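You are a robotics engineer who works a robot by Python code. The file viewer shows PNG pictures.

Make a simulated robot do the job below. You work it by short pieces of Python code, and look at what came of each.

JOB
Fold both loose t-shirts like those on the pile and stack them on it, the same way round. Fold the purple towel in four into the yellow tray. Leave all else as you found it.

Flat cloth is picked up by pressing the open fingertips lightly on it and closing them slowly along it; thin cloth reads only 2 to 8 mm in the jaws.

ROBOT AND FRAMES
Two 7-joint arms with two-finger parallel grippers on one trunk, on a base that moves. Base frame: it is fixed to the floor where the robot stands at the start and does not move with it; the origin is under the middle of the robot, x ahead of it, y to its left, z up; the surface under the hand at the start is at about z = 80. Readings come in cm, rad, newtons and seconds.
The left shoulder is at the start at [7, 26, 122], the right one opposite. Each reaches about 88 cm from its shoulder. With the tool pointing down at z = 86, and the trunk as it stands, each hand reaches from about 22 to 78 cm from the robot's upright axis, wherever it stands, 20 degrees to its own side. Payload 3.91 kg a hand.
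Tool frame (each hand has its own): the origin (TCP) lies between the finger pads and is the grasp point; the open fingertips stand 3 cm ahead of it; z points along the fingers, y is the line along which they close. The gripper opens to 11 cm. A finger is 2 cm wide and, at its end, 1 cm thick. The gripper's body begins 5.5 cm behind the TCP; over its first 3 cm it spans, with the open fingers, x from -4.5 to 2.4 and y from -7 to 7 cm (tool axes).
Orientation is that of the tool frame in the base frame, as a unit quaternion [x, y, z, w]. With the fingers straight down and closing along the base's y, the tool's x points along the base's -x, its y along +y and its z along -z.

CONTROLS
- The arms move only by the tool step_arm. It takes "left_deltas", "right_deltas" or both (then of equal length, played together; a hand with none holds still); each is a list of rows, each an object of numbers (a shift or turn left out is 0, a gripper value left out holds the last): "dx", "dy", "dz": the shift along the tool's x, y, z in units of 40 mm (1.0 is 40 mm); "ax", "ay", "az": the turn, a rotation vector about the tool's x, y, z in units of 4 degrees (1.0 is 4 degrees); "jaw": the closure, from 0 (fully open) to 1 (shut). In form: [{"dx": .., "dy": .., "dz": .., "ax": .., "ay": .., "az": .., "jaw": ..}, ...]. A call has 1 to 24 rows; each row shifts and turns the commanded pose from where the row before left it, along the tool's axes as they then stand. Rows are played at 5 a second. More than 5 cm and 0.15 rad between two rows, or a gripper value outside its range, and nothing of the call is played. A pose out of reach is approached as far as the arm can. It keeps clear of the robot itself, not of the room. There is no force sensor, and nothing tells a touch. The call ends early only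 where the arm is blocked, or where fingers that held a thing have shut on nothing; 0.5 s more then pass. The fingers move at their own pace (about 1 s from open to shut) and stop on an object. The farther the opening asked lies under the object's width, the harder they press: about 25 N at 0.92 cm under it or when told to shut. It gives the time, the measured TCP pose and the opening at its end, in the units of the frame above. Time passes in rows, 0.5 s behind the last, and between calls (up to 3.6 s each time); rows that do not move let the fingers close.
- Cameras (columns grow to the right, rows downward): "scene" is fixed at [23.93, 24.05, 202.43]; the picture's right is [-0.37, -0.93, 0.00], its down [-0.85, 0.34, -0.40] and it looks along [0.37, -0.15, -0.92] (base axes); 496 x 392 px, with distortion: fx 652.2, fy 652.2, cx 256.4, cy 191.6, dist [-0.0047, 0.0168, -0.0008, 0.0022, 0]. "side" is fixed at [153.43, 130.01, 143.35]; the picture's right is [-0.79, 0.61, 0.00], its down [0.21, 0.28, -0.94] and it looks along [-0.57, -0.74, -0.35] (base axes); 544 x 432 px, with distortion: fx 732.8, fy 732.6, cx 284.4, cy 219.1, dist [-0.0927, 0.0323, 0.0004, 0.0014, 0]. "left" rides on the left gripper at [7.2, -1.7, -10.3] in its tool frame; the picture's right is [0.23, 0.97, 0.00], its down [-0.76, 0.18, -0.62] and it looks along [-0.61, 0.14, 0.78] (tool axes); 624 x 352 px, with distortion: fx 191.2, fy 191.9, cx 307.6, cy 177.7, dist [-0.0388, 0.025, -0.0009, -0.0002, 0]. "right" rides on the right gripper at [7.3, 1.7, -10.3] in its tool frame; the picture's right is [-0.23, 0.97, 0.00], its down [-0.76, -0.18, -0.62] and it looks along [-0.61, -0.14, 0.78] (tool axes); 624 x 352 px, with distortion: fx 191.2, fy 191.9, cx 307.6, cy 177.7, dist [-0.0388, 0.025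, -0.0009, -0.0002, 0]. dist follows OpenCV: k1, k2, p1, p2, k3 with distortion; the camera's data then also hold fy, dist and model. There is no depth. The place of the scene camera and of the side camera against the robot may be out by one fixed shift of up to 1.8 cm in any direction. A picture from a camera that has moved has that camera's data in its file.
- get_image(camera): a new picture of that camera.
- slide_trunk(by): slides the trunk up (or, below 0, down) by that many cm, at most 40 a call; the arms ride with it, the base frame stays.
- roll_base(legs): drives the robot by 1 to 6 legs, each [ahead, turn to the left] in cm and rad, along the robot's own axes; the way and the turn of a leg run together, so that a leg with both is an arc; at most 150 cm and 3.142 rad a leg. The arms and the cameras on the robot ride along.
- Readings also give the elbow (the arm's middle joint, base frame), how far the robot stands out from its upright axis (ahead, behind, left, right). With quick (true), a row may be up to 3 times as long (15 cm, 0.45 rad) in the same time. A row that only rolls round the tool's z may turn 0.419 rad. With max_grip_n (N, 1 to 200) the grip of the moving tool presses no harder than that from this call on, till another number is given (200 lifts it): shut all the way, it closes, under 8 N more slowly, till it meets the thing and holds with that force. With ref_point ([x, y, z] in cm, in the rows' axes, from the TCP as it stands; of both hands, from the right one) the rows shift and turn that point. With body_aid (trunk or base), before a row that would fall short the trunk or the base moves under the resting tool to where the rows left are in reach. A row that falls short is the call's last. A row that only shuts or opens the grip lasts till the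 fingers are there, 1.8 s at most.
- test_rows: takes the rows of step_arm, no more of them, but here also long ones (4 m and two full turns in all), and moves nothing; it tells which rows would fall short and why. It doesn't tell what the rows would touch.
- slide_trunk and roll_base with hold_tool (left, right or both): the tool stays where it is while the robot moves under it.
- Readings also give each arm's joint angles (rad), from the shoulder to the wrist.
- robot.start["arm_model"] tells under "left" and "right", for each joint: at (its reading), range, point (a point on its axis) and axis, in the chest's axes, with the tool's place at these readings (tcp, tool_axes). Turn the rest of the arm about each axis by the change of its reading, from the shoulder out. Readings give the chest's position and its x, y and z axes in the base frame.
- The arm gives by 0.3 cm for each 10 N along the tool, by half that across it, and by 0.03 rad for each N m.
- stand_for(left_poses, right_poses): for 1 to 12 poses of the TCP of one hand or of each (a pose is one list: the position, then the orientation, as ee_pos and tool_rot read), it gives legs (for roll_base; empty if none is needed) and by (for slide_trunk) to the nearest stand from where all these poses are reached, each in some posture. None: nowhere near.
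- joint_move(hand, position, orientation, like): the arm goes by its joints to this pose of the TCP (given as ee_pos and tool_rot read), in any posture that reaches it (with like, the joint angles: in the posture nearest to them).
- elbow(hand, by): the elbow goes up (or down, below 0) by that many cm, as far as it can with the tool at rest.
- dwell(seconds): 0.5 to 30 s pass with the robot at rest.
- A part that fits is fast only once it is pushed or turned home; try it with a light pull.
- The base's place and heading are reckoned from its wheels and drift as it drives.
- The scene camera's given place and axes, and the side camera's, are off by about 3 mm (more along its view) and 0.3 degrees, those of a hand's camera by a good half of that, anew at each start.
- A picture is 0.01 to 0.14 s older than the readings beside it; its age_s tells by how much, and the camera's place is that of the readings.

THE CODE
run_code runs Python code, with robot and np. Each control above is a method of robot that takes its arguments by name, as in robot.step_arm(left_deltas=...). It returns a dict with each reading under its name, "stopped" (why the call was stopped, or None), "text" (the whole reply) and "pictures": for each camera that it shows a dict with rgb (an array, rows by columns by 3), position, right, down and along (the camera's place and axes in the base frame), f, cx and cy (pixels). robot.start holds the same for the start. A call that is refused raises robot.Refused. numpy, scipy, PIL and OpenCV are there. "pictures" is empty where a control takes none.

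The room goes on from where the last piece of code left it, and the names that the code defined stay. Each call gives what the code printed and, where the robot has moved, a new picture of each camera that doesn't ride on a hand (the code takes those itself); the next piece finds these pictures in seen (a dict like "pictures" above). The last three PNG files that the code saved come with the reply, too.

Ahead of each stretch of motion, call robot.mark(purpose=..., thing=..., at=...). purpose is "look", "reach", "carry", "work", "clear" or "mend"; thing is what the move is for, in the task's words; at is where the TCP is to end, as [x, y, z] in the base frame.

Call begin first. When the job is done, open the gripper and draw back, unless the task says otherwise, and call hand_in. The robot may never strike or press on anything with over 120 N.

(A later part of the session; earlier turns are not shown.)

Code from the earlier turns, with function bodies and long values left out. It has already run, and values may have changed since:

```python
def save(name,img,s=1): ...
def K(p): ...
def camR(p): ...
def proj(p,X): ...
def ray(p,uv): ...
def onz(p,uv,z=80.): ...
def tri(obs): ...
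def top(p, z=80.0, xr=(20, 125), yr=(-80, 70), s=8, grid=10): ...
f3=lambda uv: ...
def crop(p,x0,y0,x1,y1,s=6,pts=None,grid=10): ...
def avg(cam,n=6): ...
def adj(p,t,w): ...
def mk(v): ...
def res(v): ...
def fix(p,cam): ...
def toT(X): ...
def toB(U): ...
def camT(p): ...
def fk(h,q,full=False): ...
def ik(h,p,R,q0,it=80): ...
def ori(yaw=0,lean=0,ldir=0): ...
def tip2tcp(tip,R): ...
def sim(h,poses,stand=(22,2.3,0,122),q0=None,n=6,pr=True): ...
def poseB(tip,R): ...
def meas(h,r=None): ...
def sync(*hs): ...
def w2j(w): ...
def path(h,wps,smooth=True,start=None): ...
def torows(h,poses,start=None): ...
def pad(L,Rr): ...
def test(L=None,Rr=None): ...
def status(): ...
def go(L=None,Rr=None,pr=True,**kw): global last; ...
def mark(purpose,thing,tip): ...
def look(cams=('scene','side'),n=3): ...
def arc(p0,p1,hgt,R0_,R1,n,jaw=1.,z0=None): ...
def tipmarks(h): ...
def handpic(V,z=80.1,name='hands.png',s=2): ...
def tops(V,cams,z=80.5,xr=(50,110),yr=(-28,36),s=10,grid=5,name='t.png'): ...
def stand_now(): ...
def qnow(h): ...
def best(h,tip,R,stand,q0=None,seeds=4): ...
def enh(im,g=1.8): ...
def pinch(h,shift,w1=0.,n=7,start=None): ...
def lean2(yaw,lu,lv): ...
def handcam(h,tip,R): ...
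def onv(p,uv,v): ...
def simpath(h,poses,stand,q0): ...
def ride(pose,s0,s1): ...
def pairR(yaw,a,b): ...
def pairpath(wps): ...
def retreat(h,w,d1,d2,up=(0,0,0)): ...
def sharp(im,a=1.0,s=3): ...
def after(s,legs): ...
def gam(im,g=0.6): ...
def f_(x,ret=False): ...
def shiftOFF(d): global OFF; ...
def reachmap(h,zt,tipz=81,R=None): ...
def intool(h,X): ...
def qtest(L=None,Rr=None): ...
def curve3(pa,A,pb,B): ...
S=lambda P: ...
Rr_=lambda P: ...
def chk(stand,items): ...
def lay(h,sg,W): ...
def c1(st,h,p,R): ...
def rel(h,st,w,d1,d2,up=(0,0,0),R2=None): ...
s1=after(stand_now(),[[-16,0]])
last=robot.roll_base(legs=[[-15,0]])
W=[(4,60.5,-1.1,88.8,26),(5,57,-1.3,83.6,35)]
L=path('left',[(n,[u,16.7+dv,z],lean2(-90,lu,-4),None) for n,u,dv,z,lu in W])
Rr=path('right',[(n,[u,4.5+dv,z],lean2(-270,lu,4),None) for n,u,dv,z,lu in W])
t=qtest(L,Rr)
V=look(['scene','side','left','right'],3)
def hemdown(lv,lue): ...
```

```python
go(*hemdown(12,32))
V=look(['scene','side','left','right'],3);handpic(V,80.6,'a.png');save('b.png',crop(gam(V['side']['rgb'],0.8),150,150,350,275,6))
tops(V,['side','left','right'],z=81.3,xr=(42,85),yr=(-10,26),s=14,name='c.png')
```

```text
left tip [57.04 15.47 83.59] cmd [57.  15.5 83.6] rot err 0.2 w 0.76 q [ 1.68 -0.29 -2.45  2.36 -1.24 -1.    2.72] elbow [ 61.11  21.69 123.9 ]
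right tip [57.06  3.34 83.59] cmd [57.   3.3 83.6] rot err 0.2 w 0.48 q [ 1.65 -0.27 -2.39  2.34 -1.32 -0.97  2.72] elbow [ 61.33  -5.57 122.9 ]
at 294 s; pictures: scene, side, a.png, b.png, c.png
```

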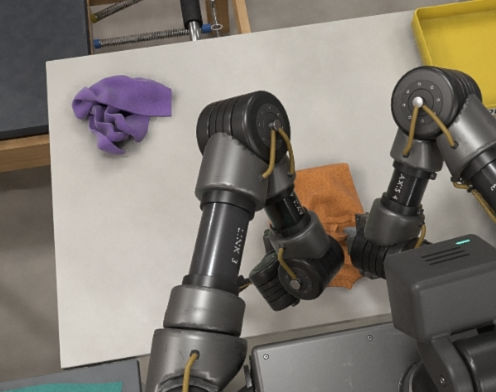

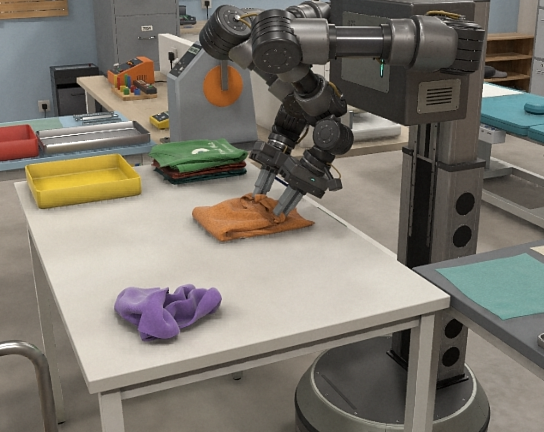

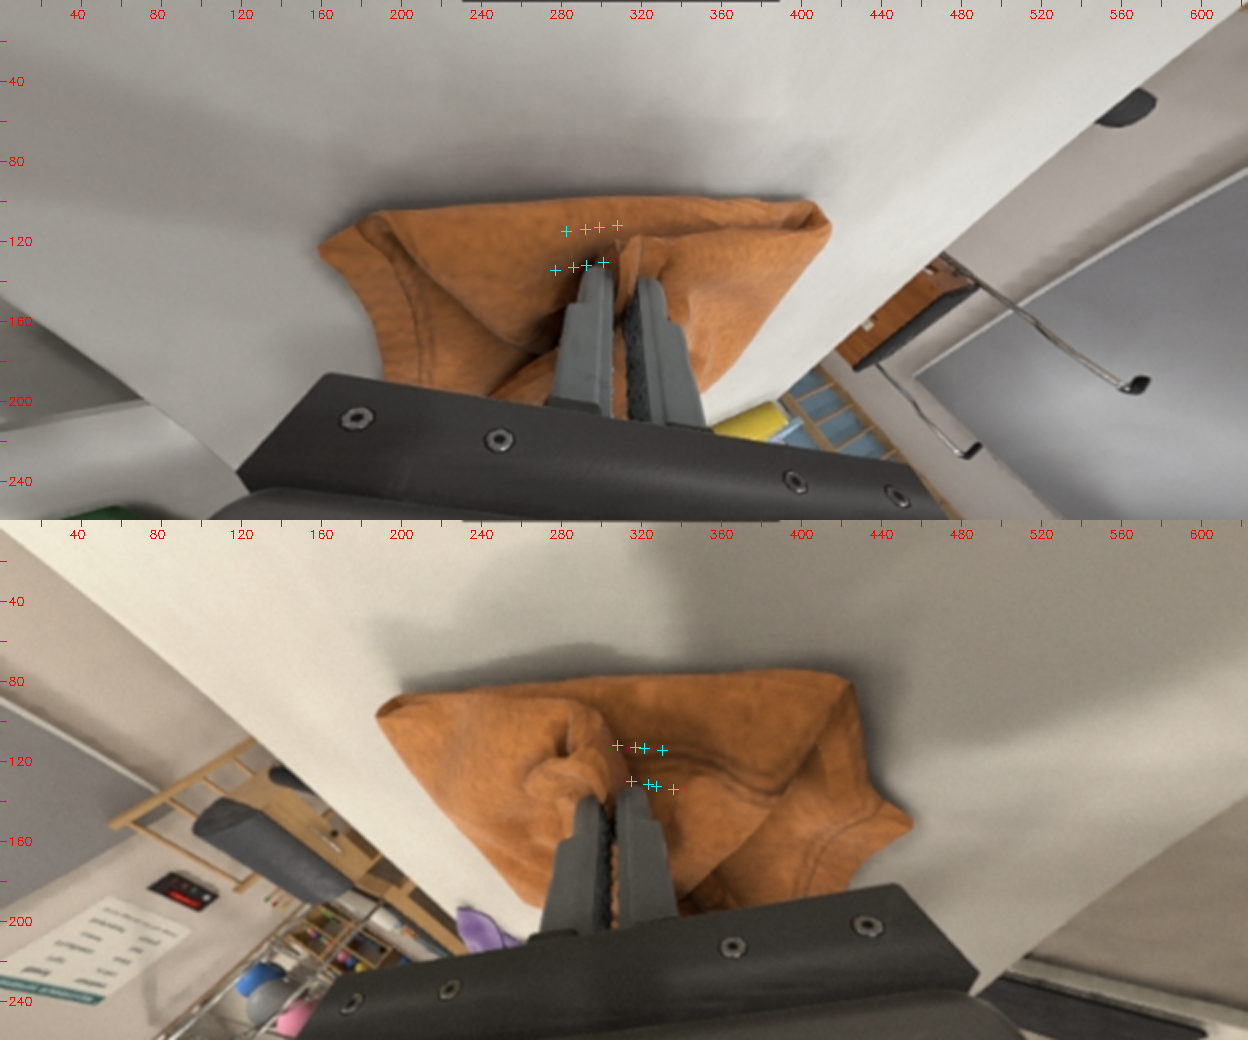

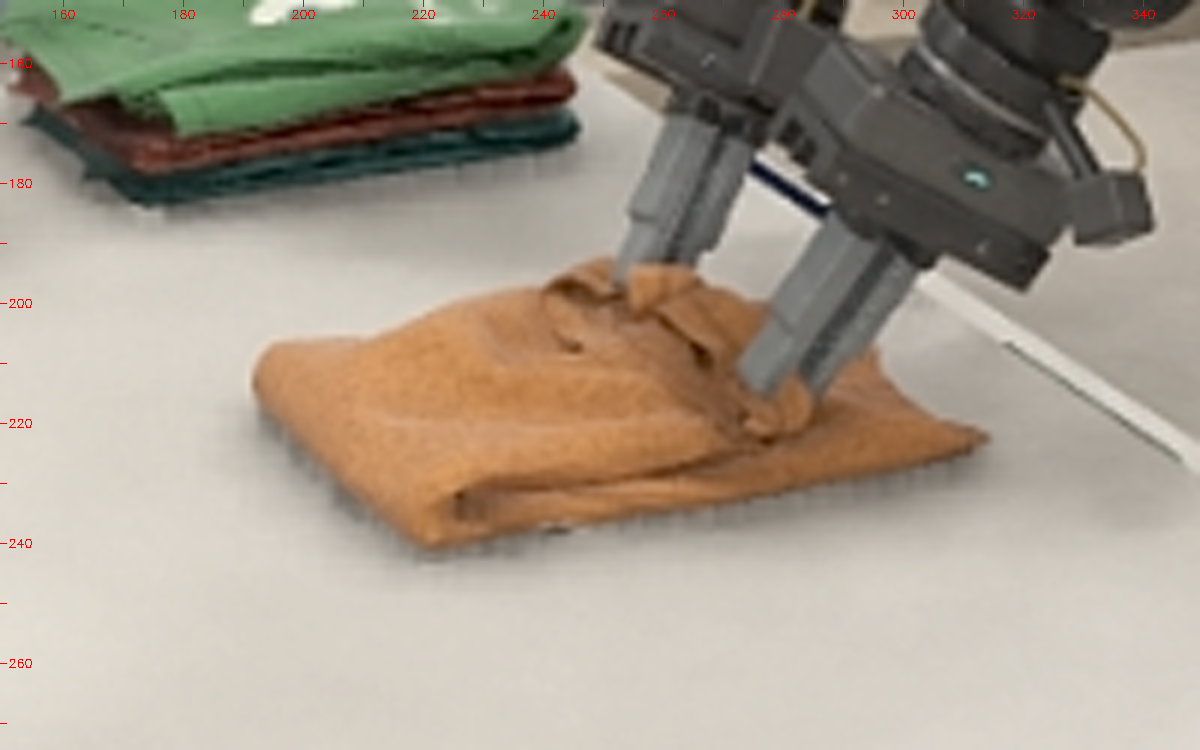

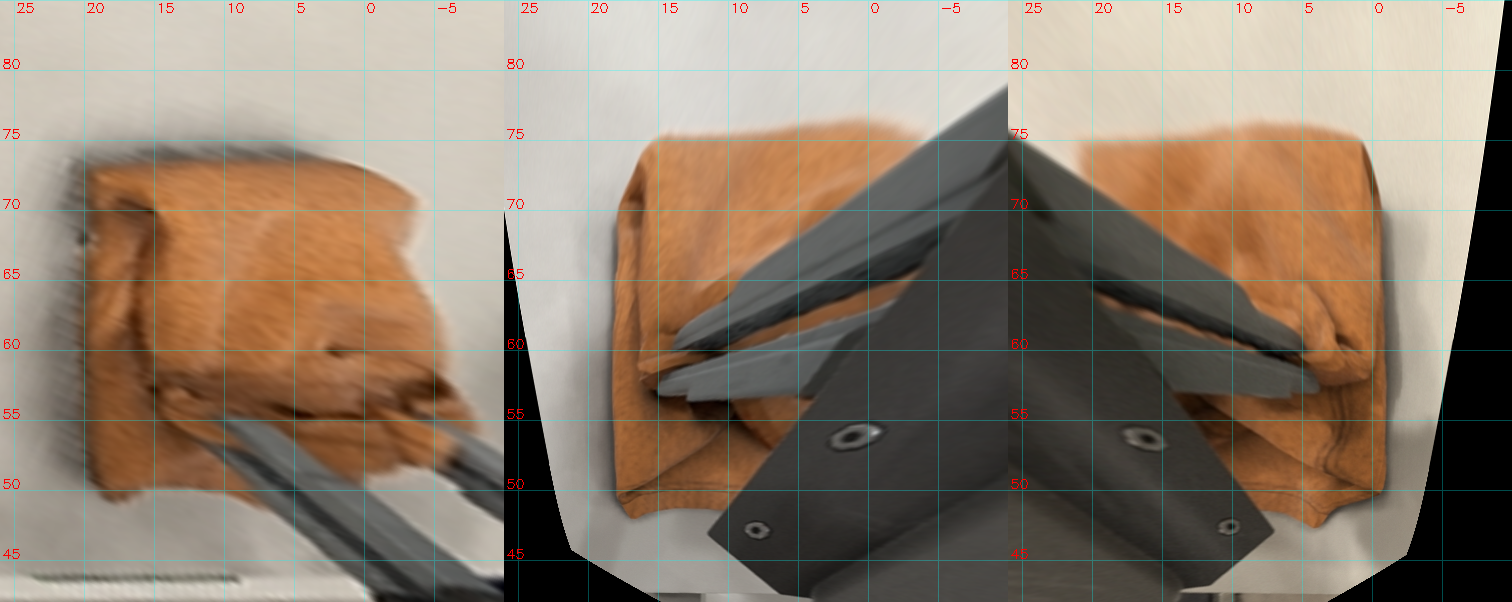

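```python
L=path('left',[(2,[56.3,15.5,83.5],lean2(-90,30,-12),None),(2,[56.1,15.5,83.7],None,2.2),(3,[55.3,15.8,85.6],lean2(-90,25,-12),4),(5,[58,16,90],lean2(-115,14,-8),5)])
Rr=path('right',[(2,[56.3,3.3,83.5],lean2(-270,30,12),None),(2,[56.1,3.3,83.7],None,2.2),(3,[55.3,3,85.6],lean2(-270,25,12),4),(5,[60,-4,91],lean2(-250,12,8),4.8)])
t=qtest(L,Rr);print(t)
if 'every row is in reach' in t:
    mark('clear','orange t-shirt',[58,16,90]);go(L,Rr)
    V=look(['scene','side','left','right'],4);handpic(V,80.6,'a.png');save('b.png',crop(gam(V['side']['rgb'],0.8),170,170,330,260,8))
    tops(V,['scene','left','right'],z=82,xr=(42,85),yr=(-10,26),s=14,name='c.png')
```

```text
every row is in reach
left tip [58.05 15.98 89.99] cmd [58. 16. 90.] rot err 0.3 w 5.08 q [ 1.85  0.11 -2.09  2.31 -1.03 -0.38  1.66] elbow [ 62.25  35.95 131.2 ]
right tip [60.07 -3.98 90.98] cmd [60. -4. 91.] rot err 0.4 w 4.68 q [ 1.83  0.37 -2.05  2.32 -1.05 -0.32  1.51] elbow [ 60.81 -28.9  130.1 ]
at 301 s; pictures: scene, side, a.png, b.png, c.png
```

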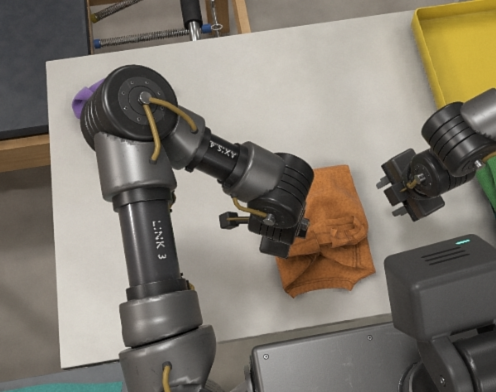

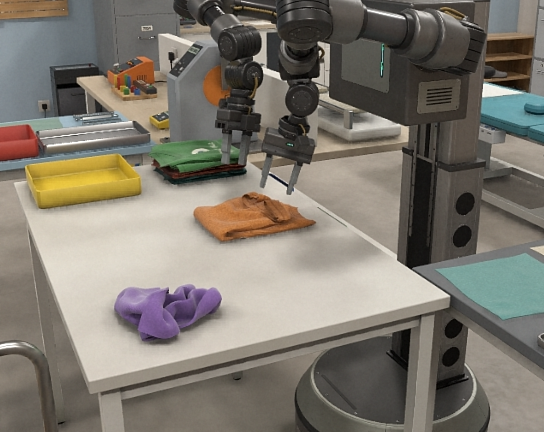

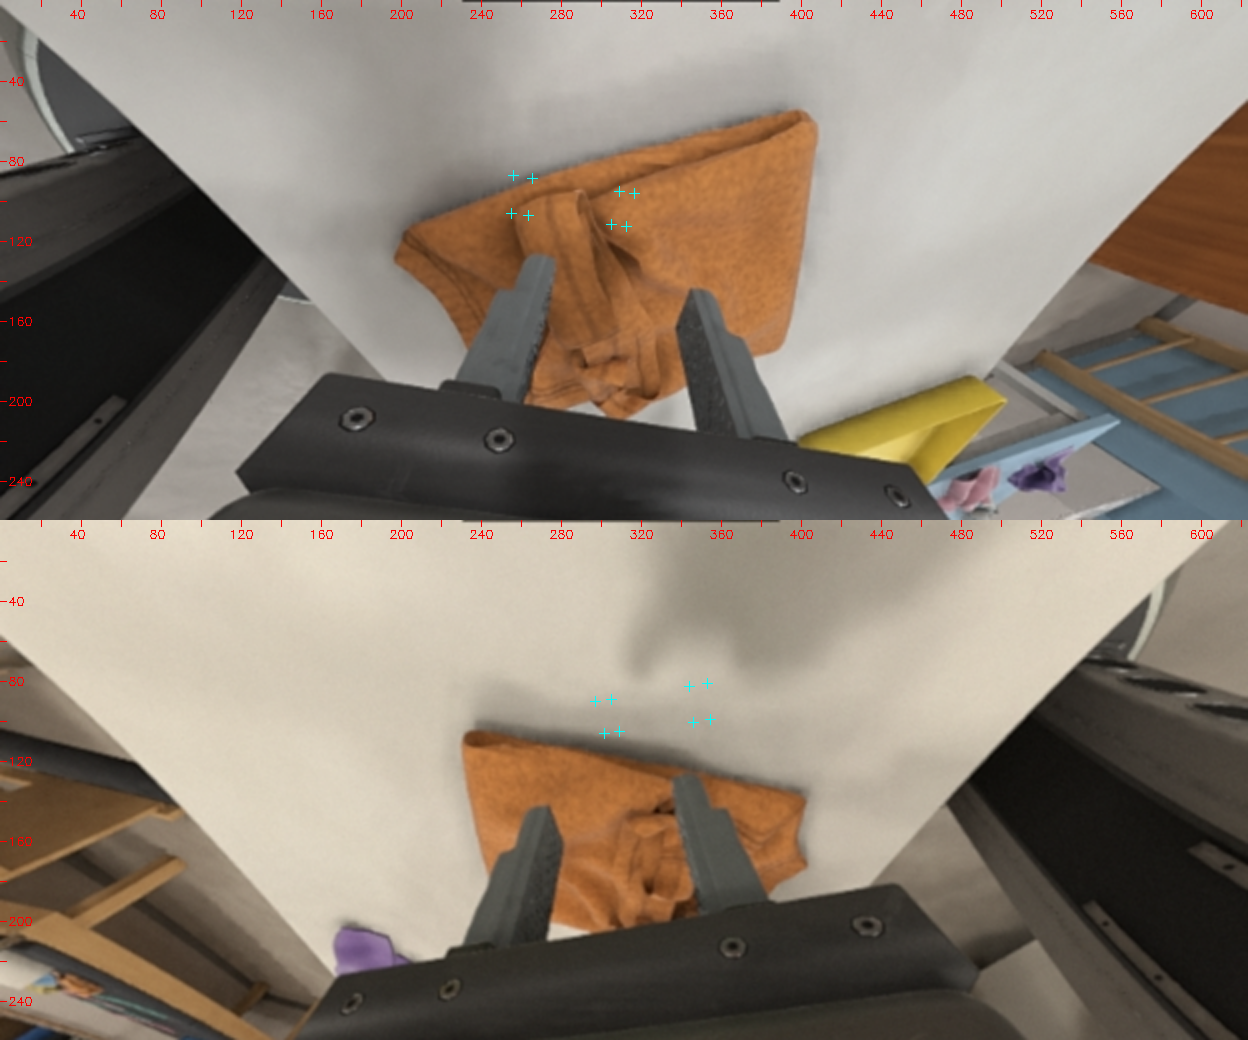

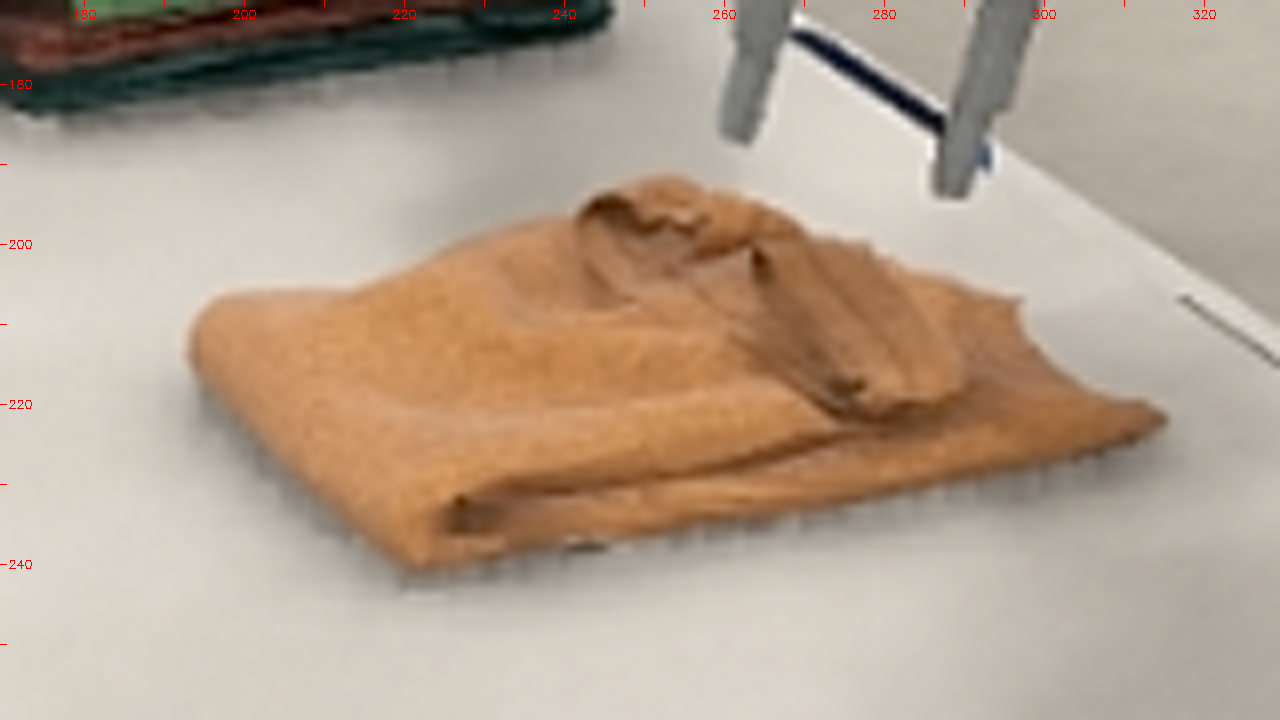

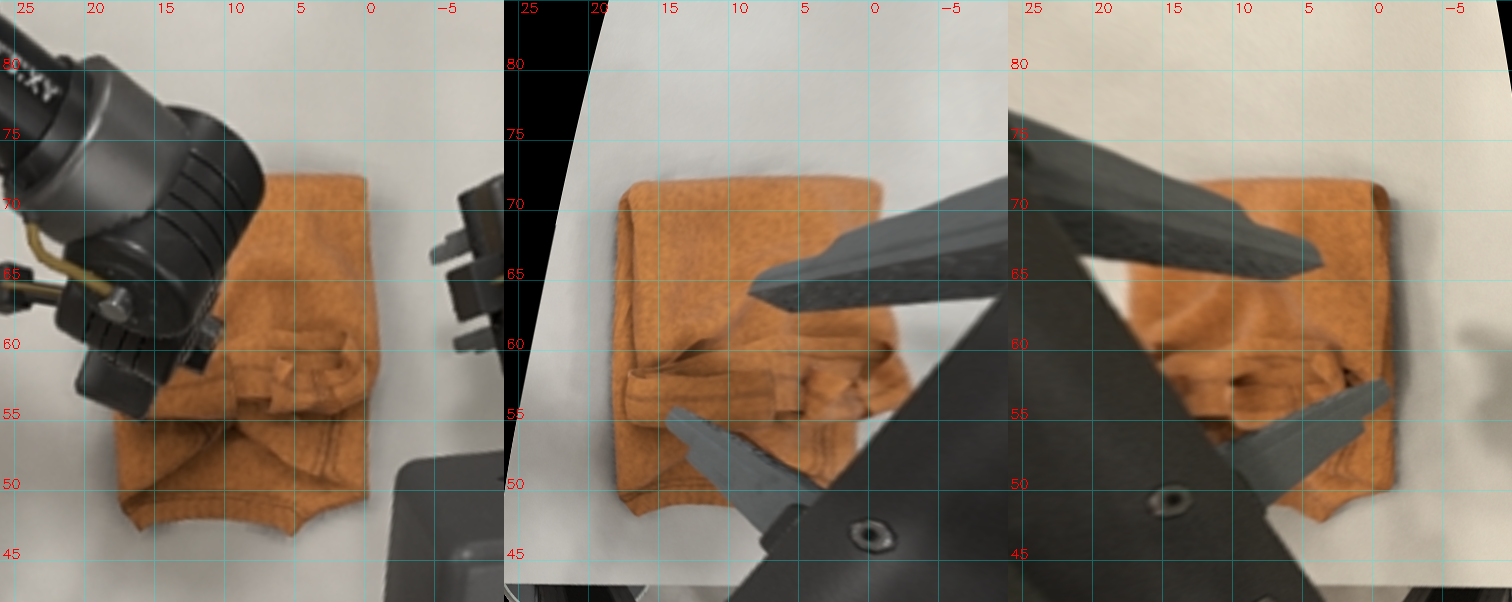

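```python
L=path('left',[(8,[63.8,8.6,86.3],lean2(-180,18,0),9.5),(3,[63.6,8.5,82.9],lean2(-180,22,0),None),(5,[56.5,8.5,82.75],lean2(-180,25,0),None),(5,[49.8,8.5,82.5],lean2(-180,25,0),None),(4,[50,9.5,87.5],lean2(-175,18,0),None)])
Rr=path('right',[(25,[72,-11,92],lean2(-90,-5,2),4.8)])
t=qtest(L,Rr);print(t)
if 'every row is in reach' in t:
    mark('work','orange t-shirt',[49.8,8.5,82.5]);go(L,Rr)
    V=look(['scene','side','left','right'],4);handpic(V,80.6,'a.png');save('b.png',crop(gam(V['side']['rgb'],0.8),170,170,330,260,8))
    tops(V,['scene','left','right'],z=82,xr=(42,85),yr=(-10,26),s=14,name='c.png')
```

```text
left hand would fall short: row 18, 19, 20, 21 (row 18: joint 2, 5 at its end (1 is at the shoulder); short by 1.0 cm and 0.0 rad; another posture of the arm reaches the
at 301 s; pictures: scene, side
```

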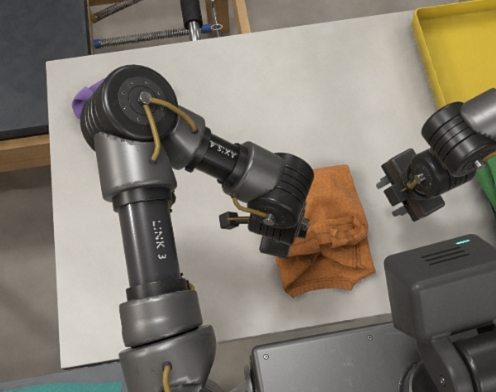

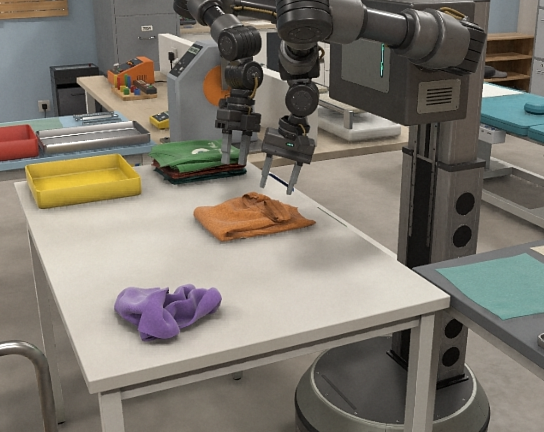

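```python
for le in (20,17,14):
    L=path('left',[(8,[63.8,8.6,86.3],lean2(-180,18,0),9.5),(3,[63.6,8.5,82.9],lean2(-180,22,0),None),(5,[56.5,8.5,82.7],lean2(-180,22,0),None),(5,[50.2,8.5,82.4],lean2(-180,le,0),None),(4,[50.5,9.5,87.5],lean2(-175,12,0),None)])
    t=qtest(L,Rr);print(le,t)
    if 'every row is in reach' in t: break
if 'every row is in reach' in t:
    mark('work','orange t-shirt',[50.2,8.5,82.4]);go(L,Rr)
    V=look(['scene','side','left','right'],4);handpic(V,80.6,'a.png');save('b.png',crop(gam(V['side']['rgb'],0.8),170,170,330,260,8))
    tops(V,['scene','left','right'],z=82,xr=(42,85),yr=(-10,26),s=14,name='c.png')
```

```text
20 every row is in reach
left tip [50.55  9.43 87.43] cmd [50.5  9.5 87.5] rot err 0.2 w 9.48 q [ 1.75 -0.26 -1.99  2.24 -1.26 -0.27  0.98] elbow [ 60.8   21.73 127.5 ]
right tip [ 72.07 -11.02  91.94] cmd [ 72. -11.  92.] rot err 0.2 w 4.68 q [ 1.9   0.36 -2.23  1.63 -1.01  0.37 -1.89] elbow [ 60.43 -28.57 132.2 ]
at 308 s; pictures: scene, side, a.png, b.png, c.png
```

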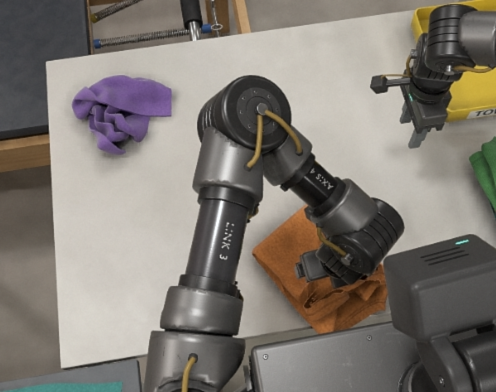

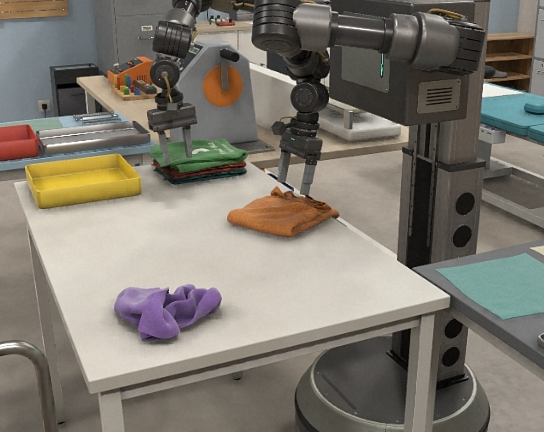

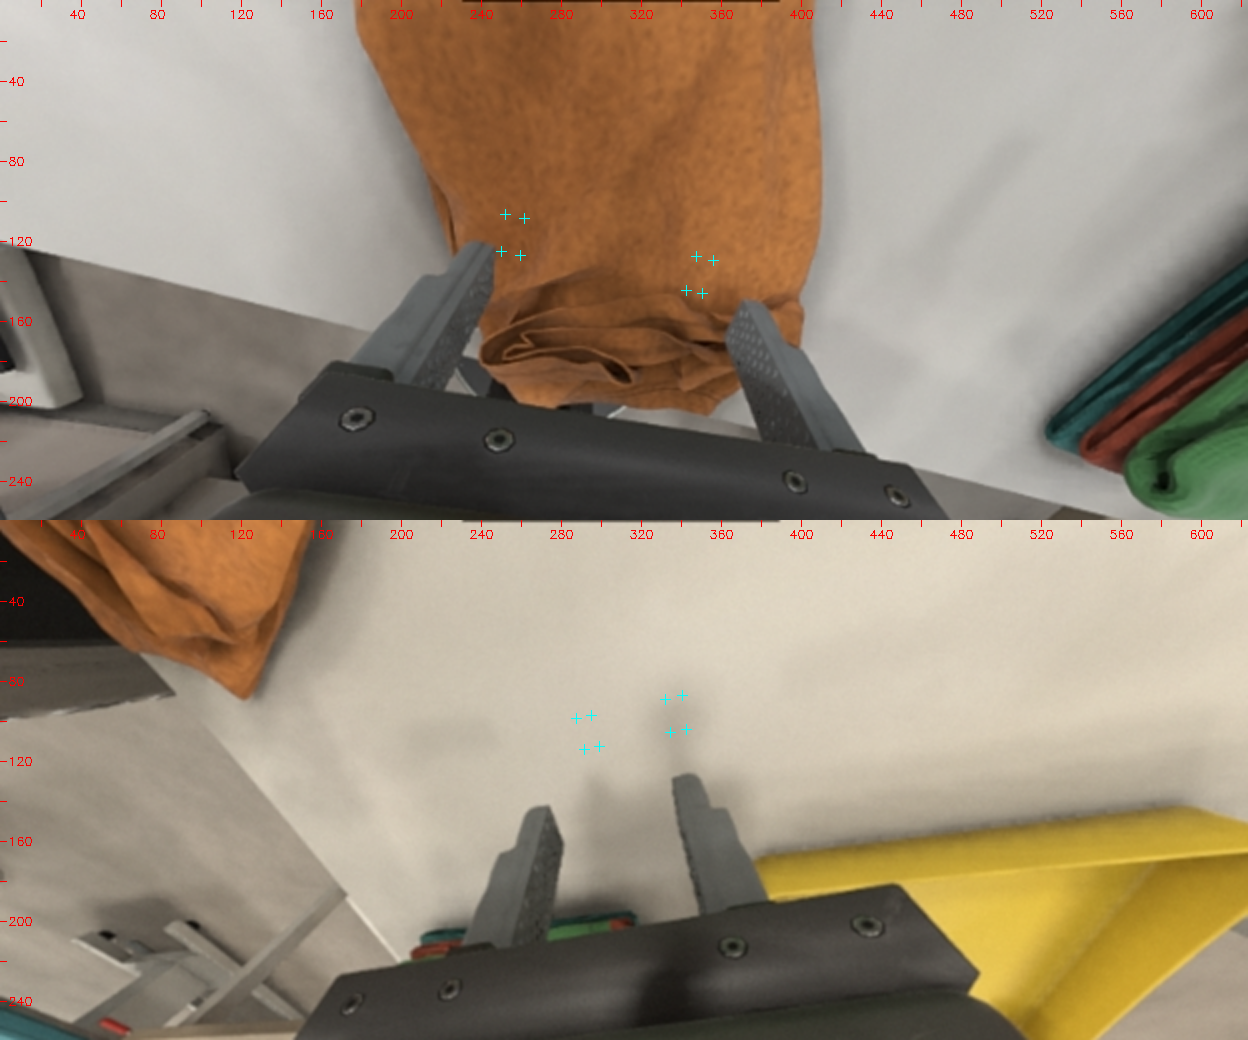

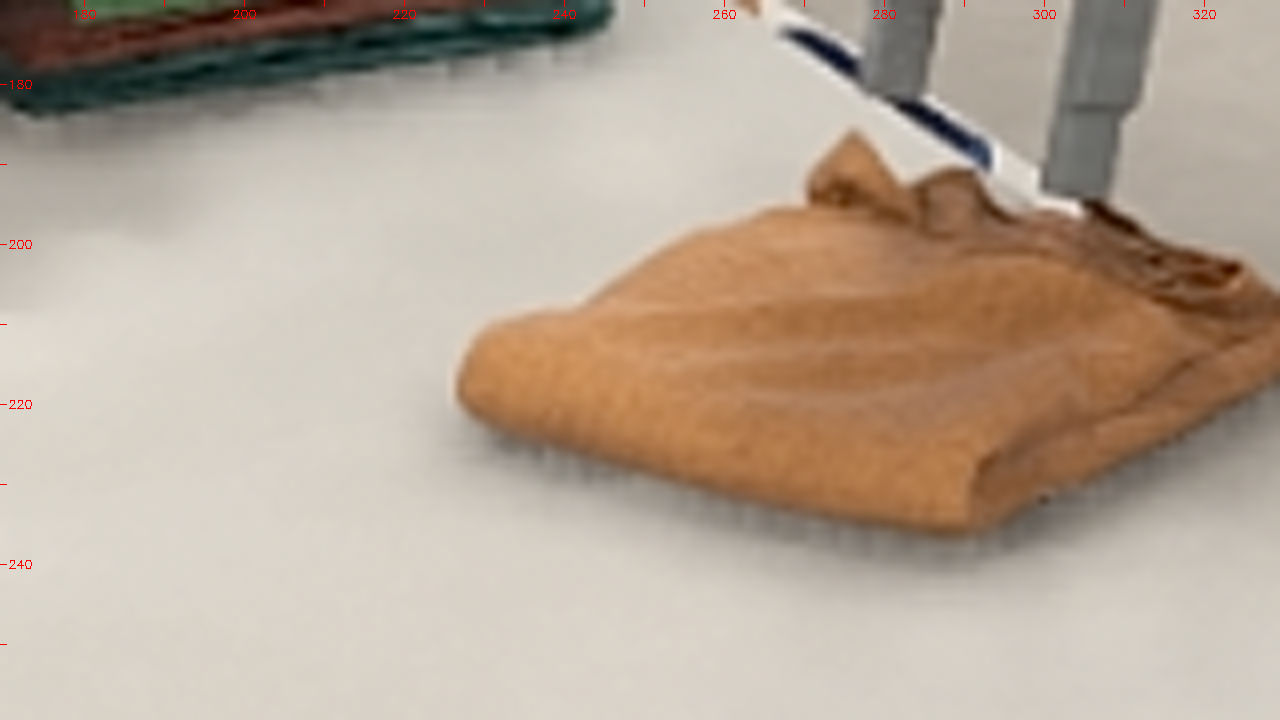

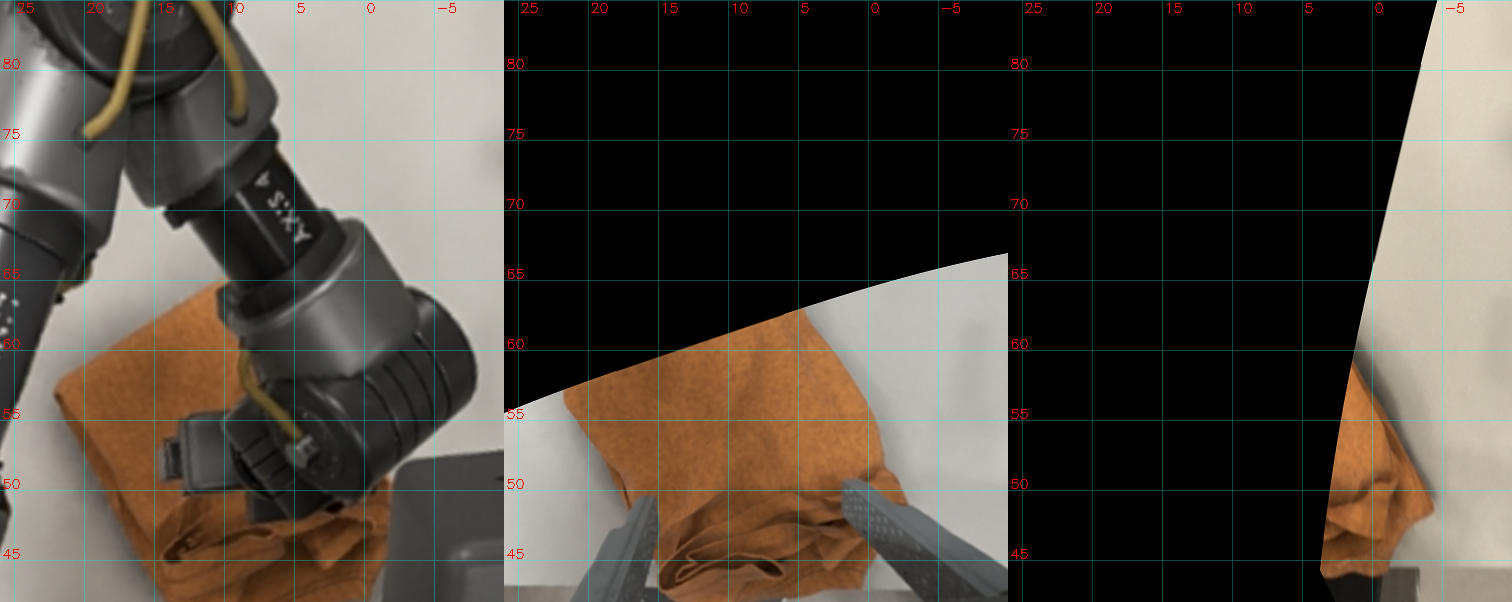

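```python
V=look(['scene','side','left','right'],8)
save('a.png',crop(gam(V['scene']['rgb'],0.8),240,195,400,345,7))
save('b.png',crop(gam(V['side']['rgb'],0.8),220,175,350,245,10))
save('c.png',crop(gam(V['left']['rgb'],0.7),220,110,420,220,7))
```

```text
at 308 s; pictures: a.png, b.png, c.png
```

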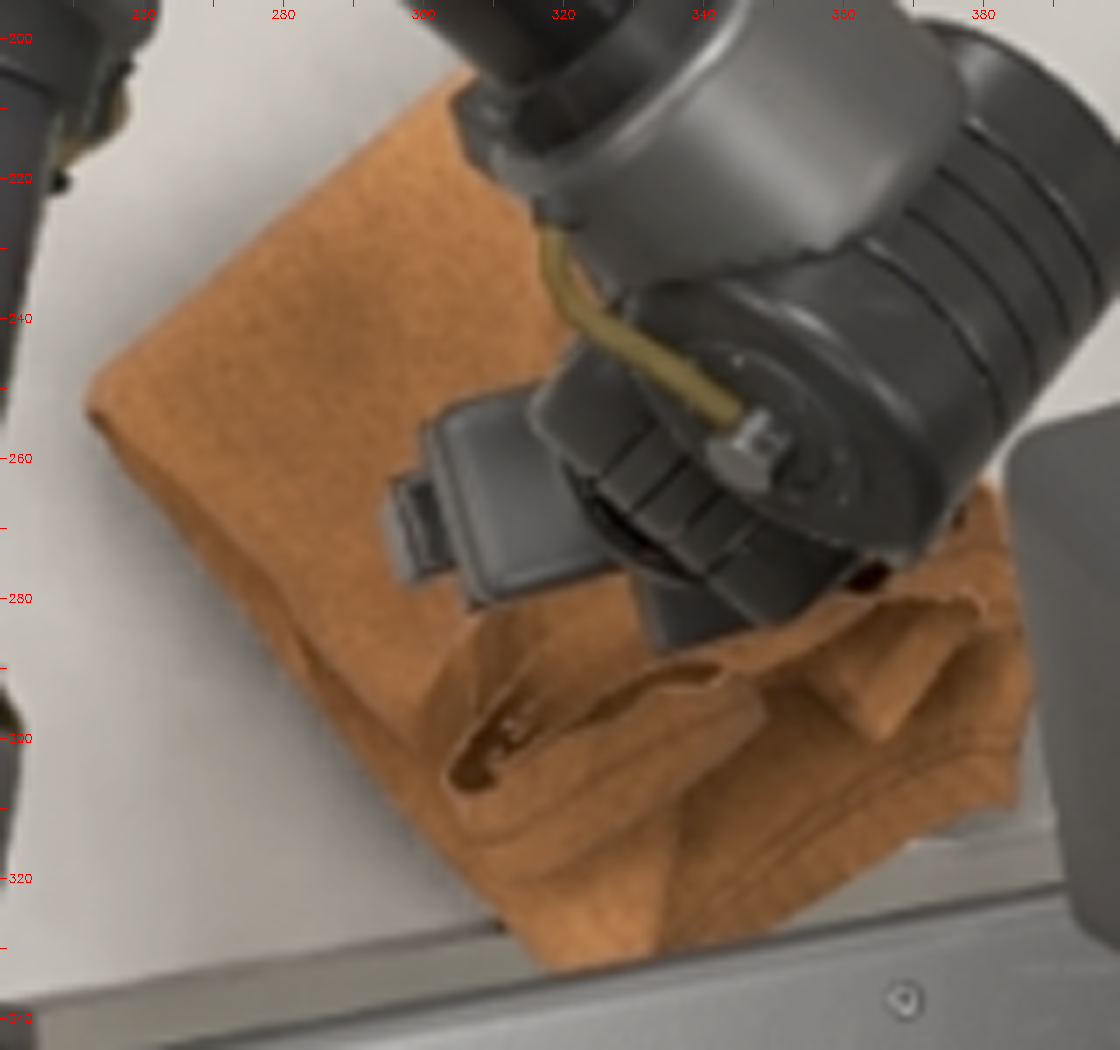

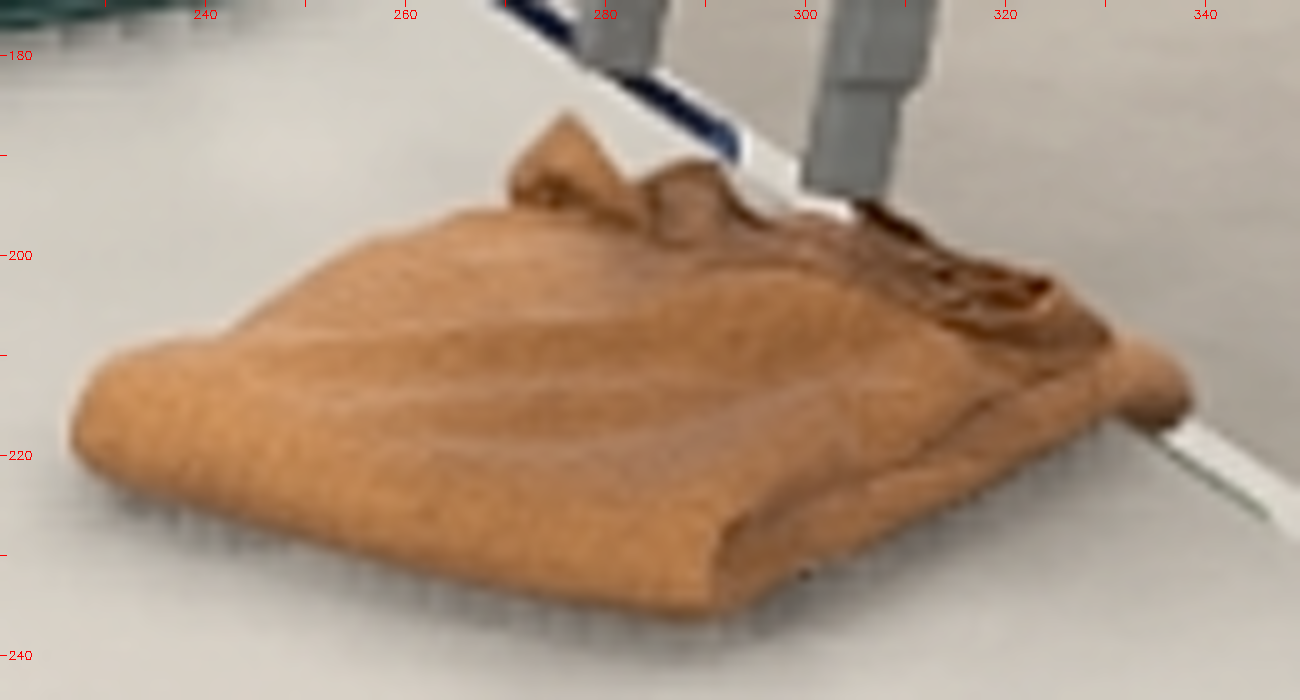

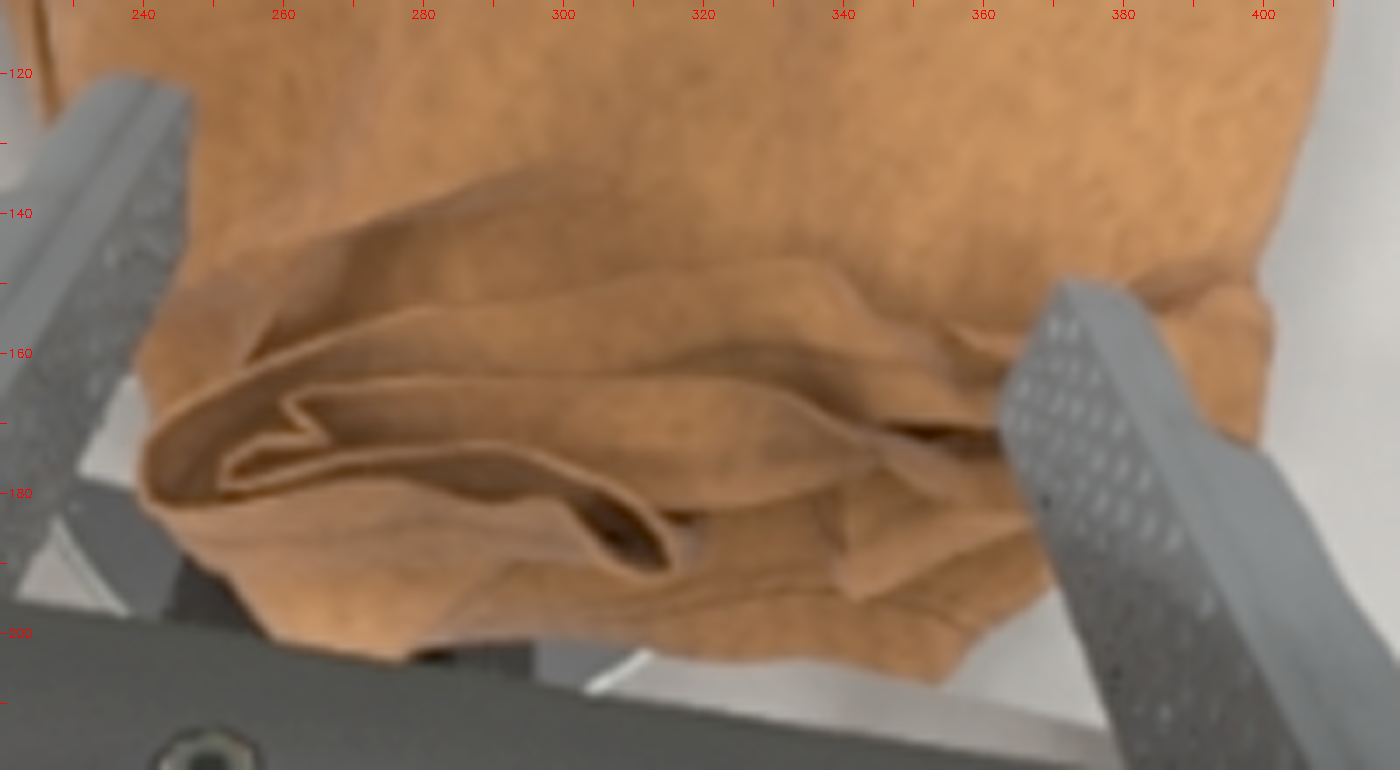

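```python
print('nose',[np.round(onz(V['scene'],uv,81.3),1) for uv in ((253,249),(280,226),(306,205))])
print('left corner',tri([(V['scene'],(252.5,253)),(V['side'],(291,231))]))
print('right corner',np.round(onz(V['side'],(227,217),81.3),1),np.round(onz(V['side'],(240,224),80.3),1))
for nm,a,b,c in (('hem left loop',(304,305),(324,204),(240,177)),('seam',(342,291),(305.5,195),(315,190)),('right tip',(379,281),(276.5,186.5),None),('right z',(366,300),None,(341,194))):
    ob=[(V['scene'],a)]+([(V['side'],b)] if b else [])+([(V['left'],c)] if c else [])
    X,r=tri(ob);print(nm,np.round(X,1),r)
print('side edge',[np.round(onz(V['scene'],uv,81),1) for uv in ((253,254),(310,326))])
tops(V,['scene','left'],z=83.5,xr=(35,72),yr=(-10,28),s=20,name='c.png')
```

```text
nose [array([[58. , 21.8, 81.3]]), array([[61.8, 15.7, 81.3]]), array([[65.3,  9.8, 81.3]])]
left corner (array([57.03, 22.01, 81.82]), array([0., 0.]))
right corner [[66.3  6.4 81.3]] [[64.3  9.5 80.3]]
hem left loop [44.8 14.6 84.1] [0.15 0.13 0.16]
seam [45.9  7.1 84.4] [0.34 0.33 0.49]
right tip [48.5 -1.  83.7] [1.5 1.5]
right z [44.4  2.8 81.9] [0.09 0.09]
side edge [array([[57.1, 21.9, 81. ]]), array([[41.6, 13.8, 81. ]])]
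at 308 s; pictures: c.png
```

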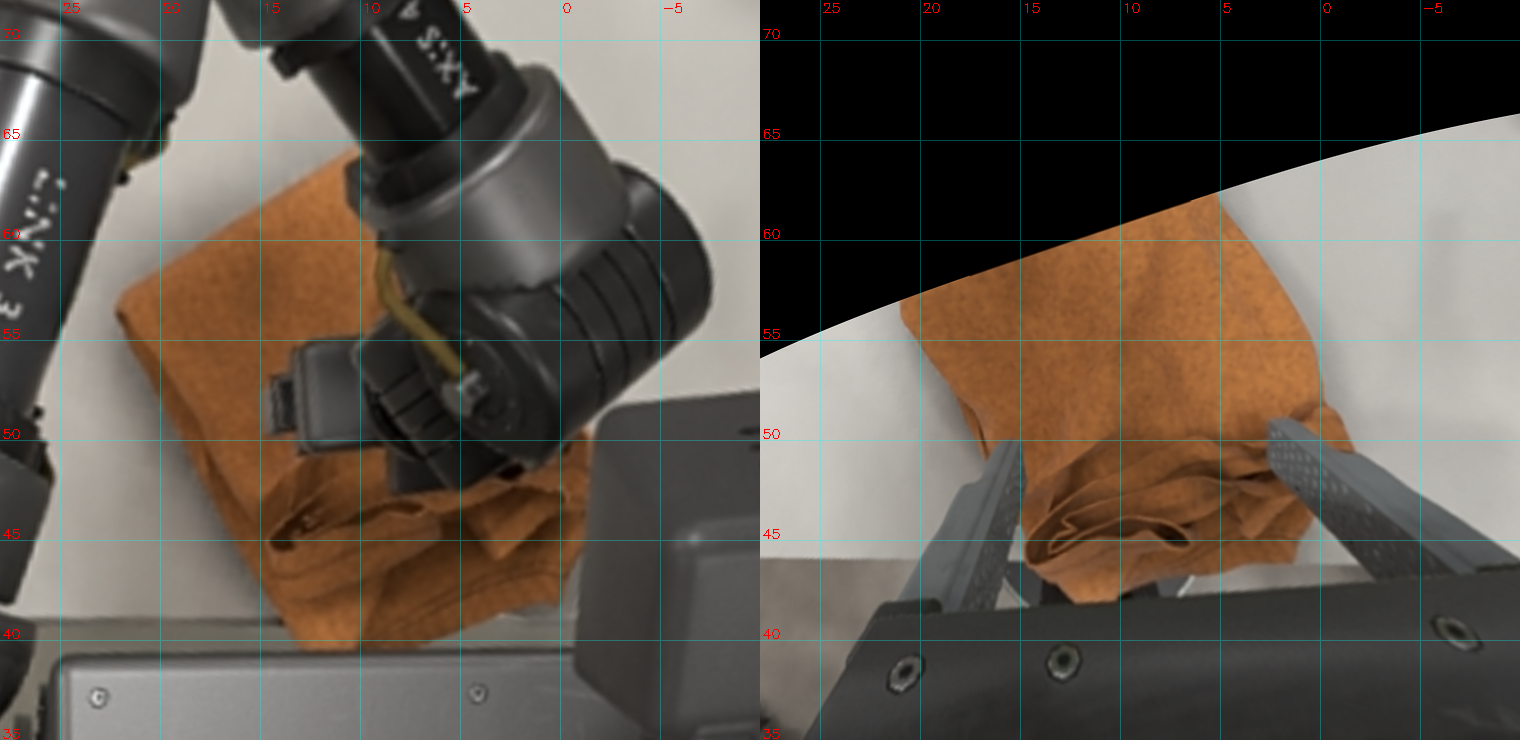

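```python
s1=after(stand_now(),[[-7.8,0]])
print([c1(s1,'right',(64.3,6.6,80.4),ori(-60,l,210)) for l in (7,14,20)],[c1(s1,'left',(42,5.5,83),ori(-166,l,14)) for l in (10,16,22)],c1(s1,'left',(56.7,19.8,80.4),ori(-60,7,210)))
mark('mend','orange t-shirt',[64.3,6.6,80.4])
last=robot.roll_base(legs=[[-7.8,0]],hold_tool='left');print(last['stopped']);sync();status();print(np.round(stand_now(),1))
L=path('left',[(9,[51.5,8.3,87.3],ori(-166,22,14),9)])
Rr=path('right',[(6,[66.5,3,88.5],ori(-66,7,205),4.8),(4,[64.6,6.7,84.8],ori(-60,7,210),None)])
print(qtest(L,Rr))
```

```text
[0.0, 0.0, 0.0] [0.0, 0.7, 2.3] 0.0
None
left tip [50.49  9.45 87.47] cmd [50.49  9.45 87.47] rot err 0.0 w 9.48 q [ 1.74 -0.12 -2.    2.03 -1.21 -0.21  0.64] elbow [ 54.35  26.99 127.4 ]
right tip [ 64.17 -11.07  91.96] cmd [ 64.17 -11.07  91.96] rot err 0.0 w 4.68 q [ 1.9   0.36 -2.23  1.64 -1.01  0.37 -1.89] elbow [ 52.47 -28.64 132.3 ]
[ 10.    9.   -0.  122.3]
every row is in reach
at 310 s; pictures: scene, side
```

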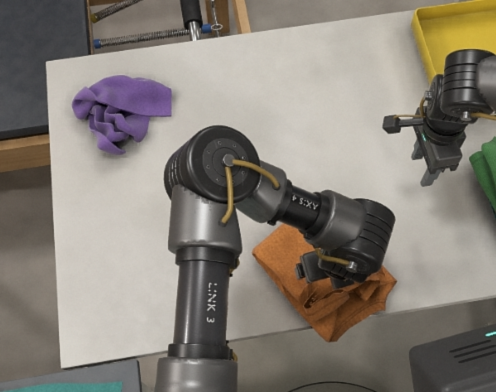

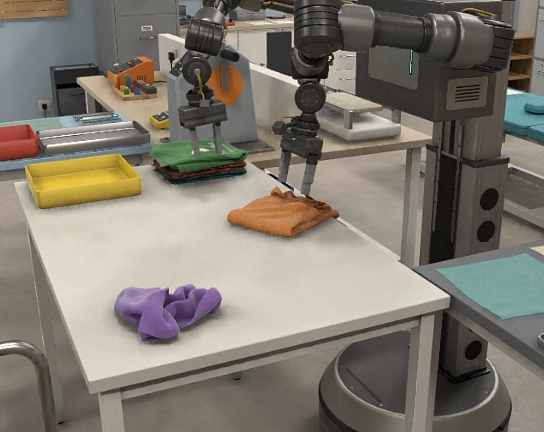

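```python
go(L,Rr)
V=look(['scene','side','left','right'],4);handpic(V,80.6,'a.png');save('b.png',crop(gam(V['side']['rgb'],0.8),190,120,350,260,7))
tops(V,['scene','right'],z=81.3,xr=(35,75),yr=(-10,28),s=20,grid=2,name='c.png')
```

```text
left tip [51.56  8.31 87.27] cmd [51.5  8.3 87.3] rot err 0.2 w 9.16 q [ 1.77 -0.29 -2.06  1.99 -1.3  -0.27  0.94] elbow [ 52.51  20.77 127.9 ]
right tip [64.68  6.64 84.73] cmd [64.6  6.7 84.8] rot err 0.3 w 4.68 q [ 1.69 -0.15 -2.22  1.18 -1.07  0.45 -2.3 ] elbow [ 54.48  -9.39 124.8 ]
at 312 s; pictures: scene, side, a.png, b.png, c.png
```

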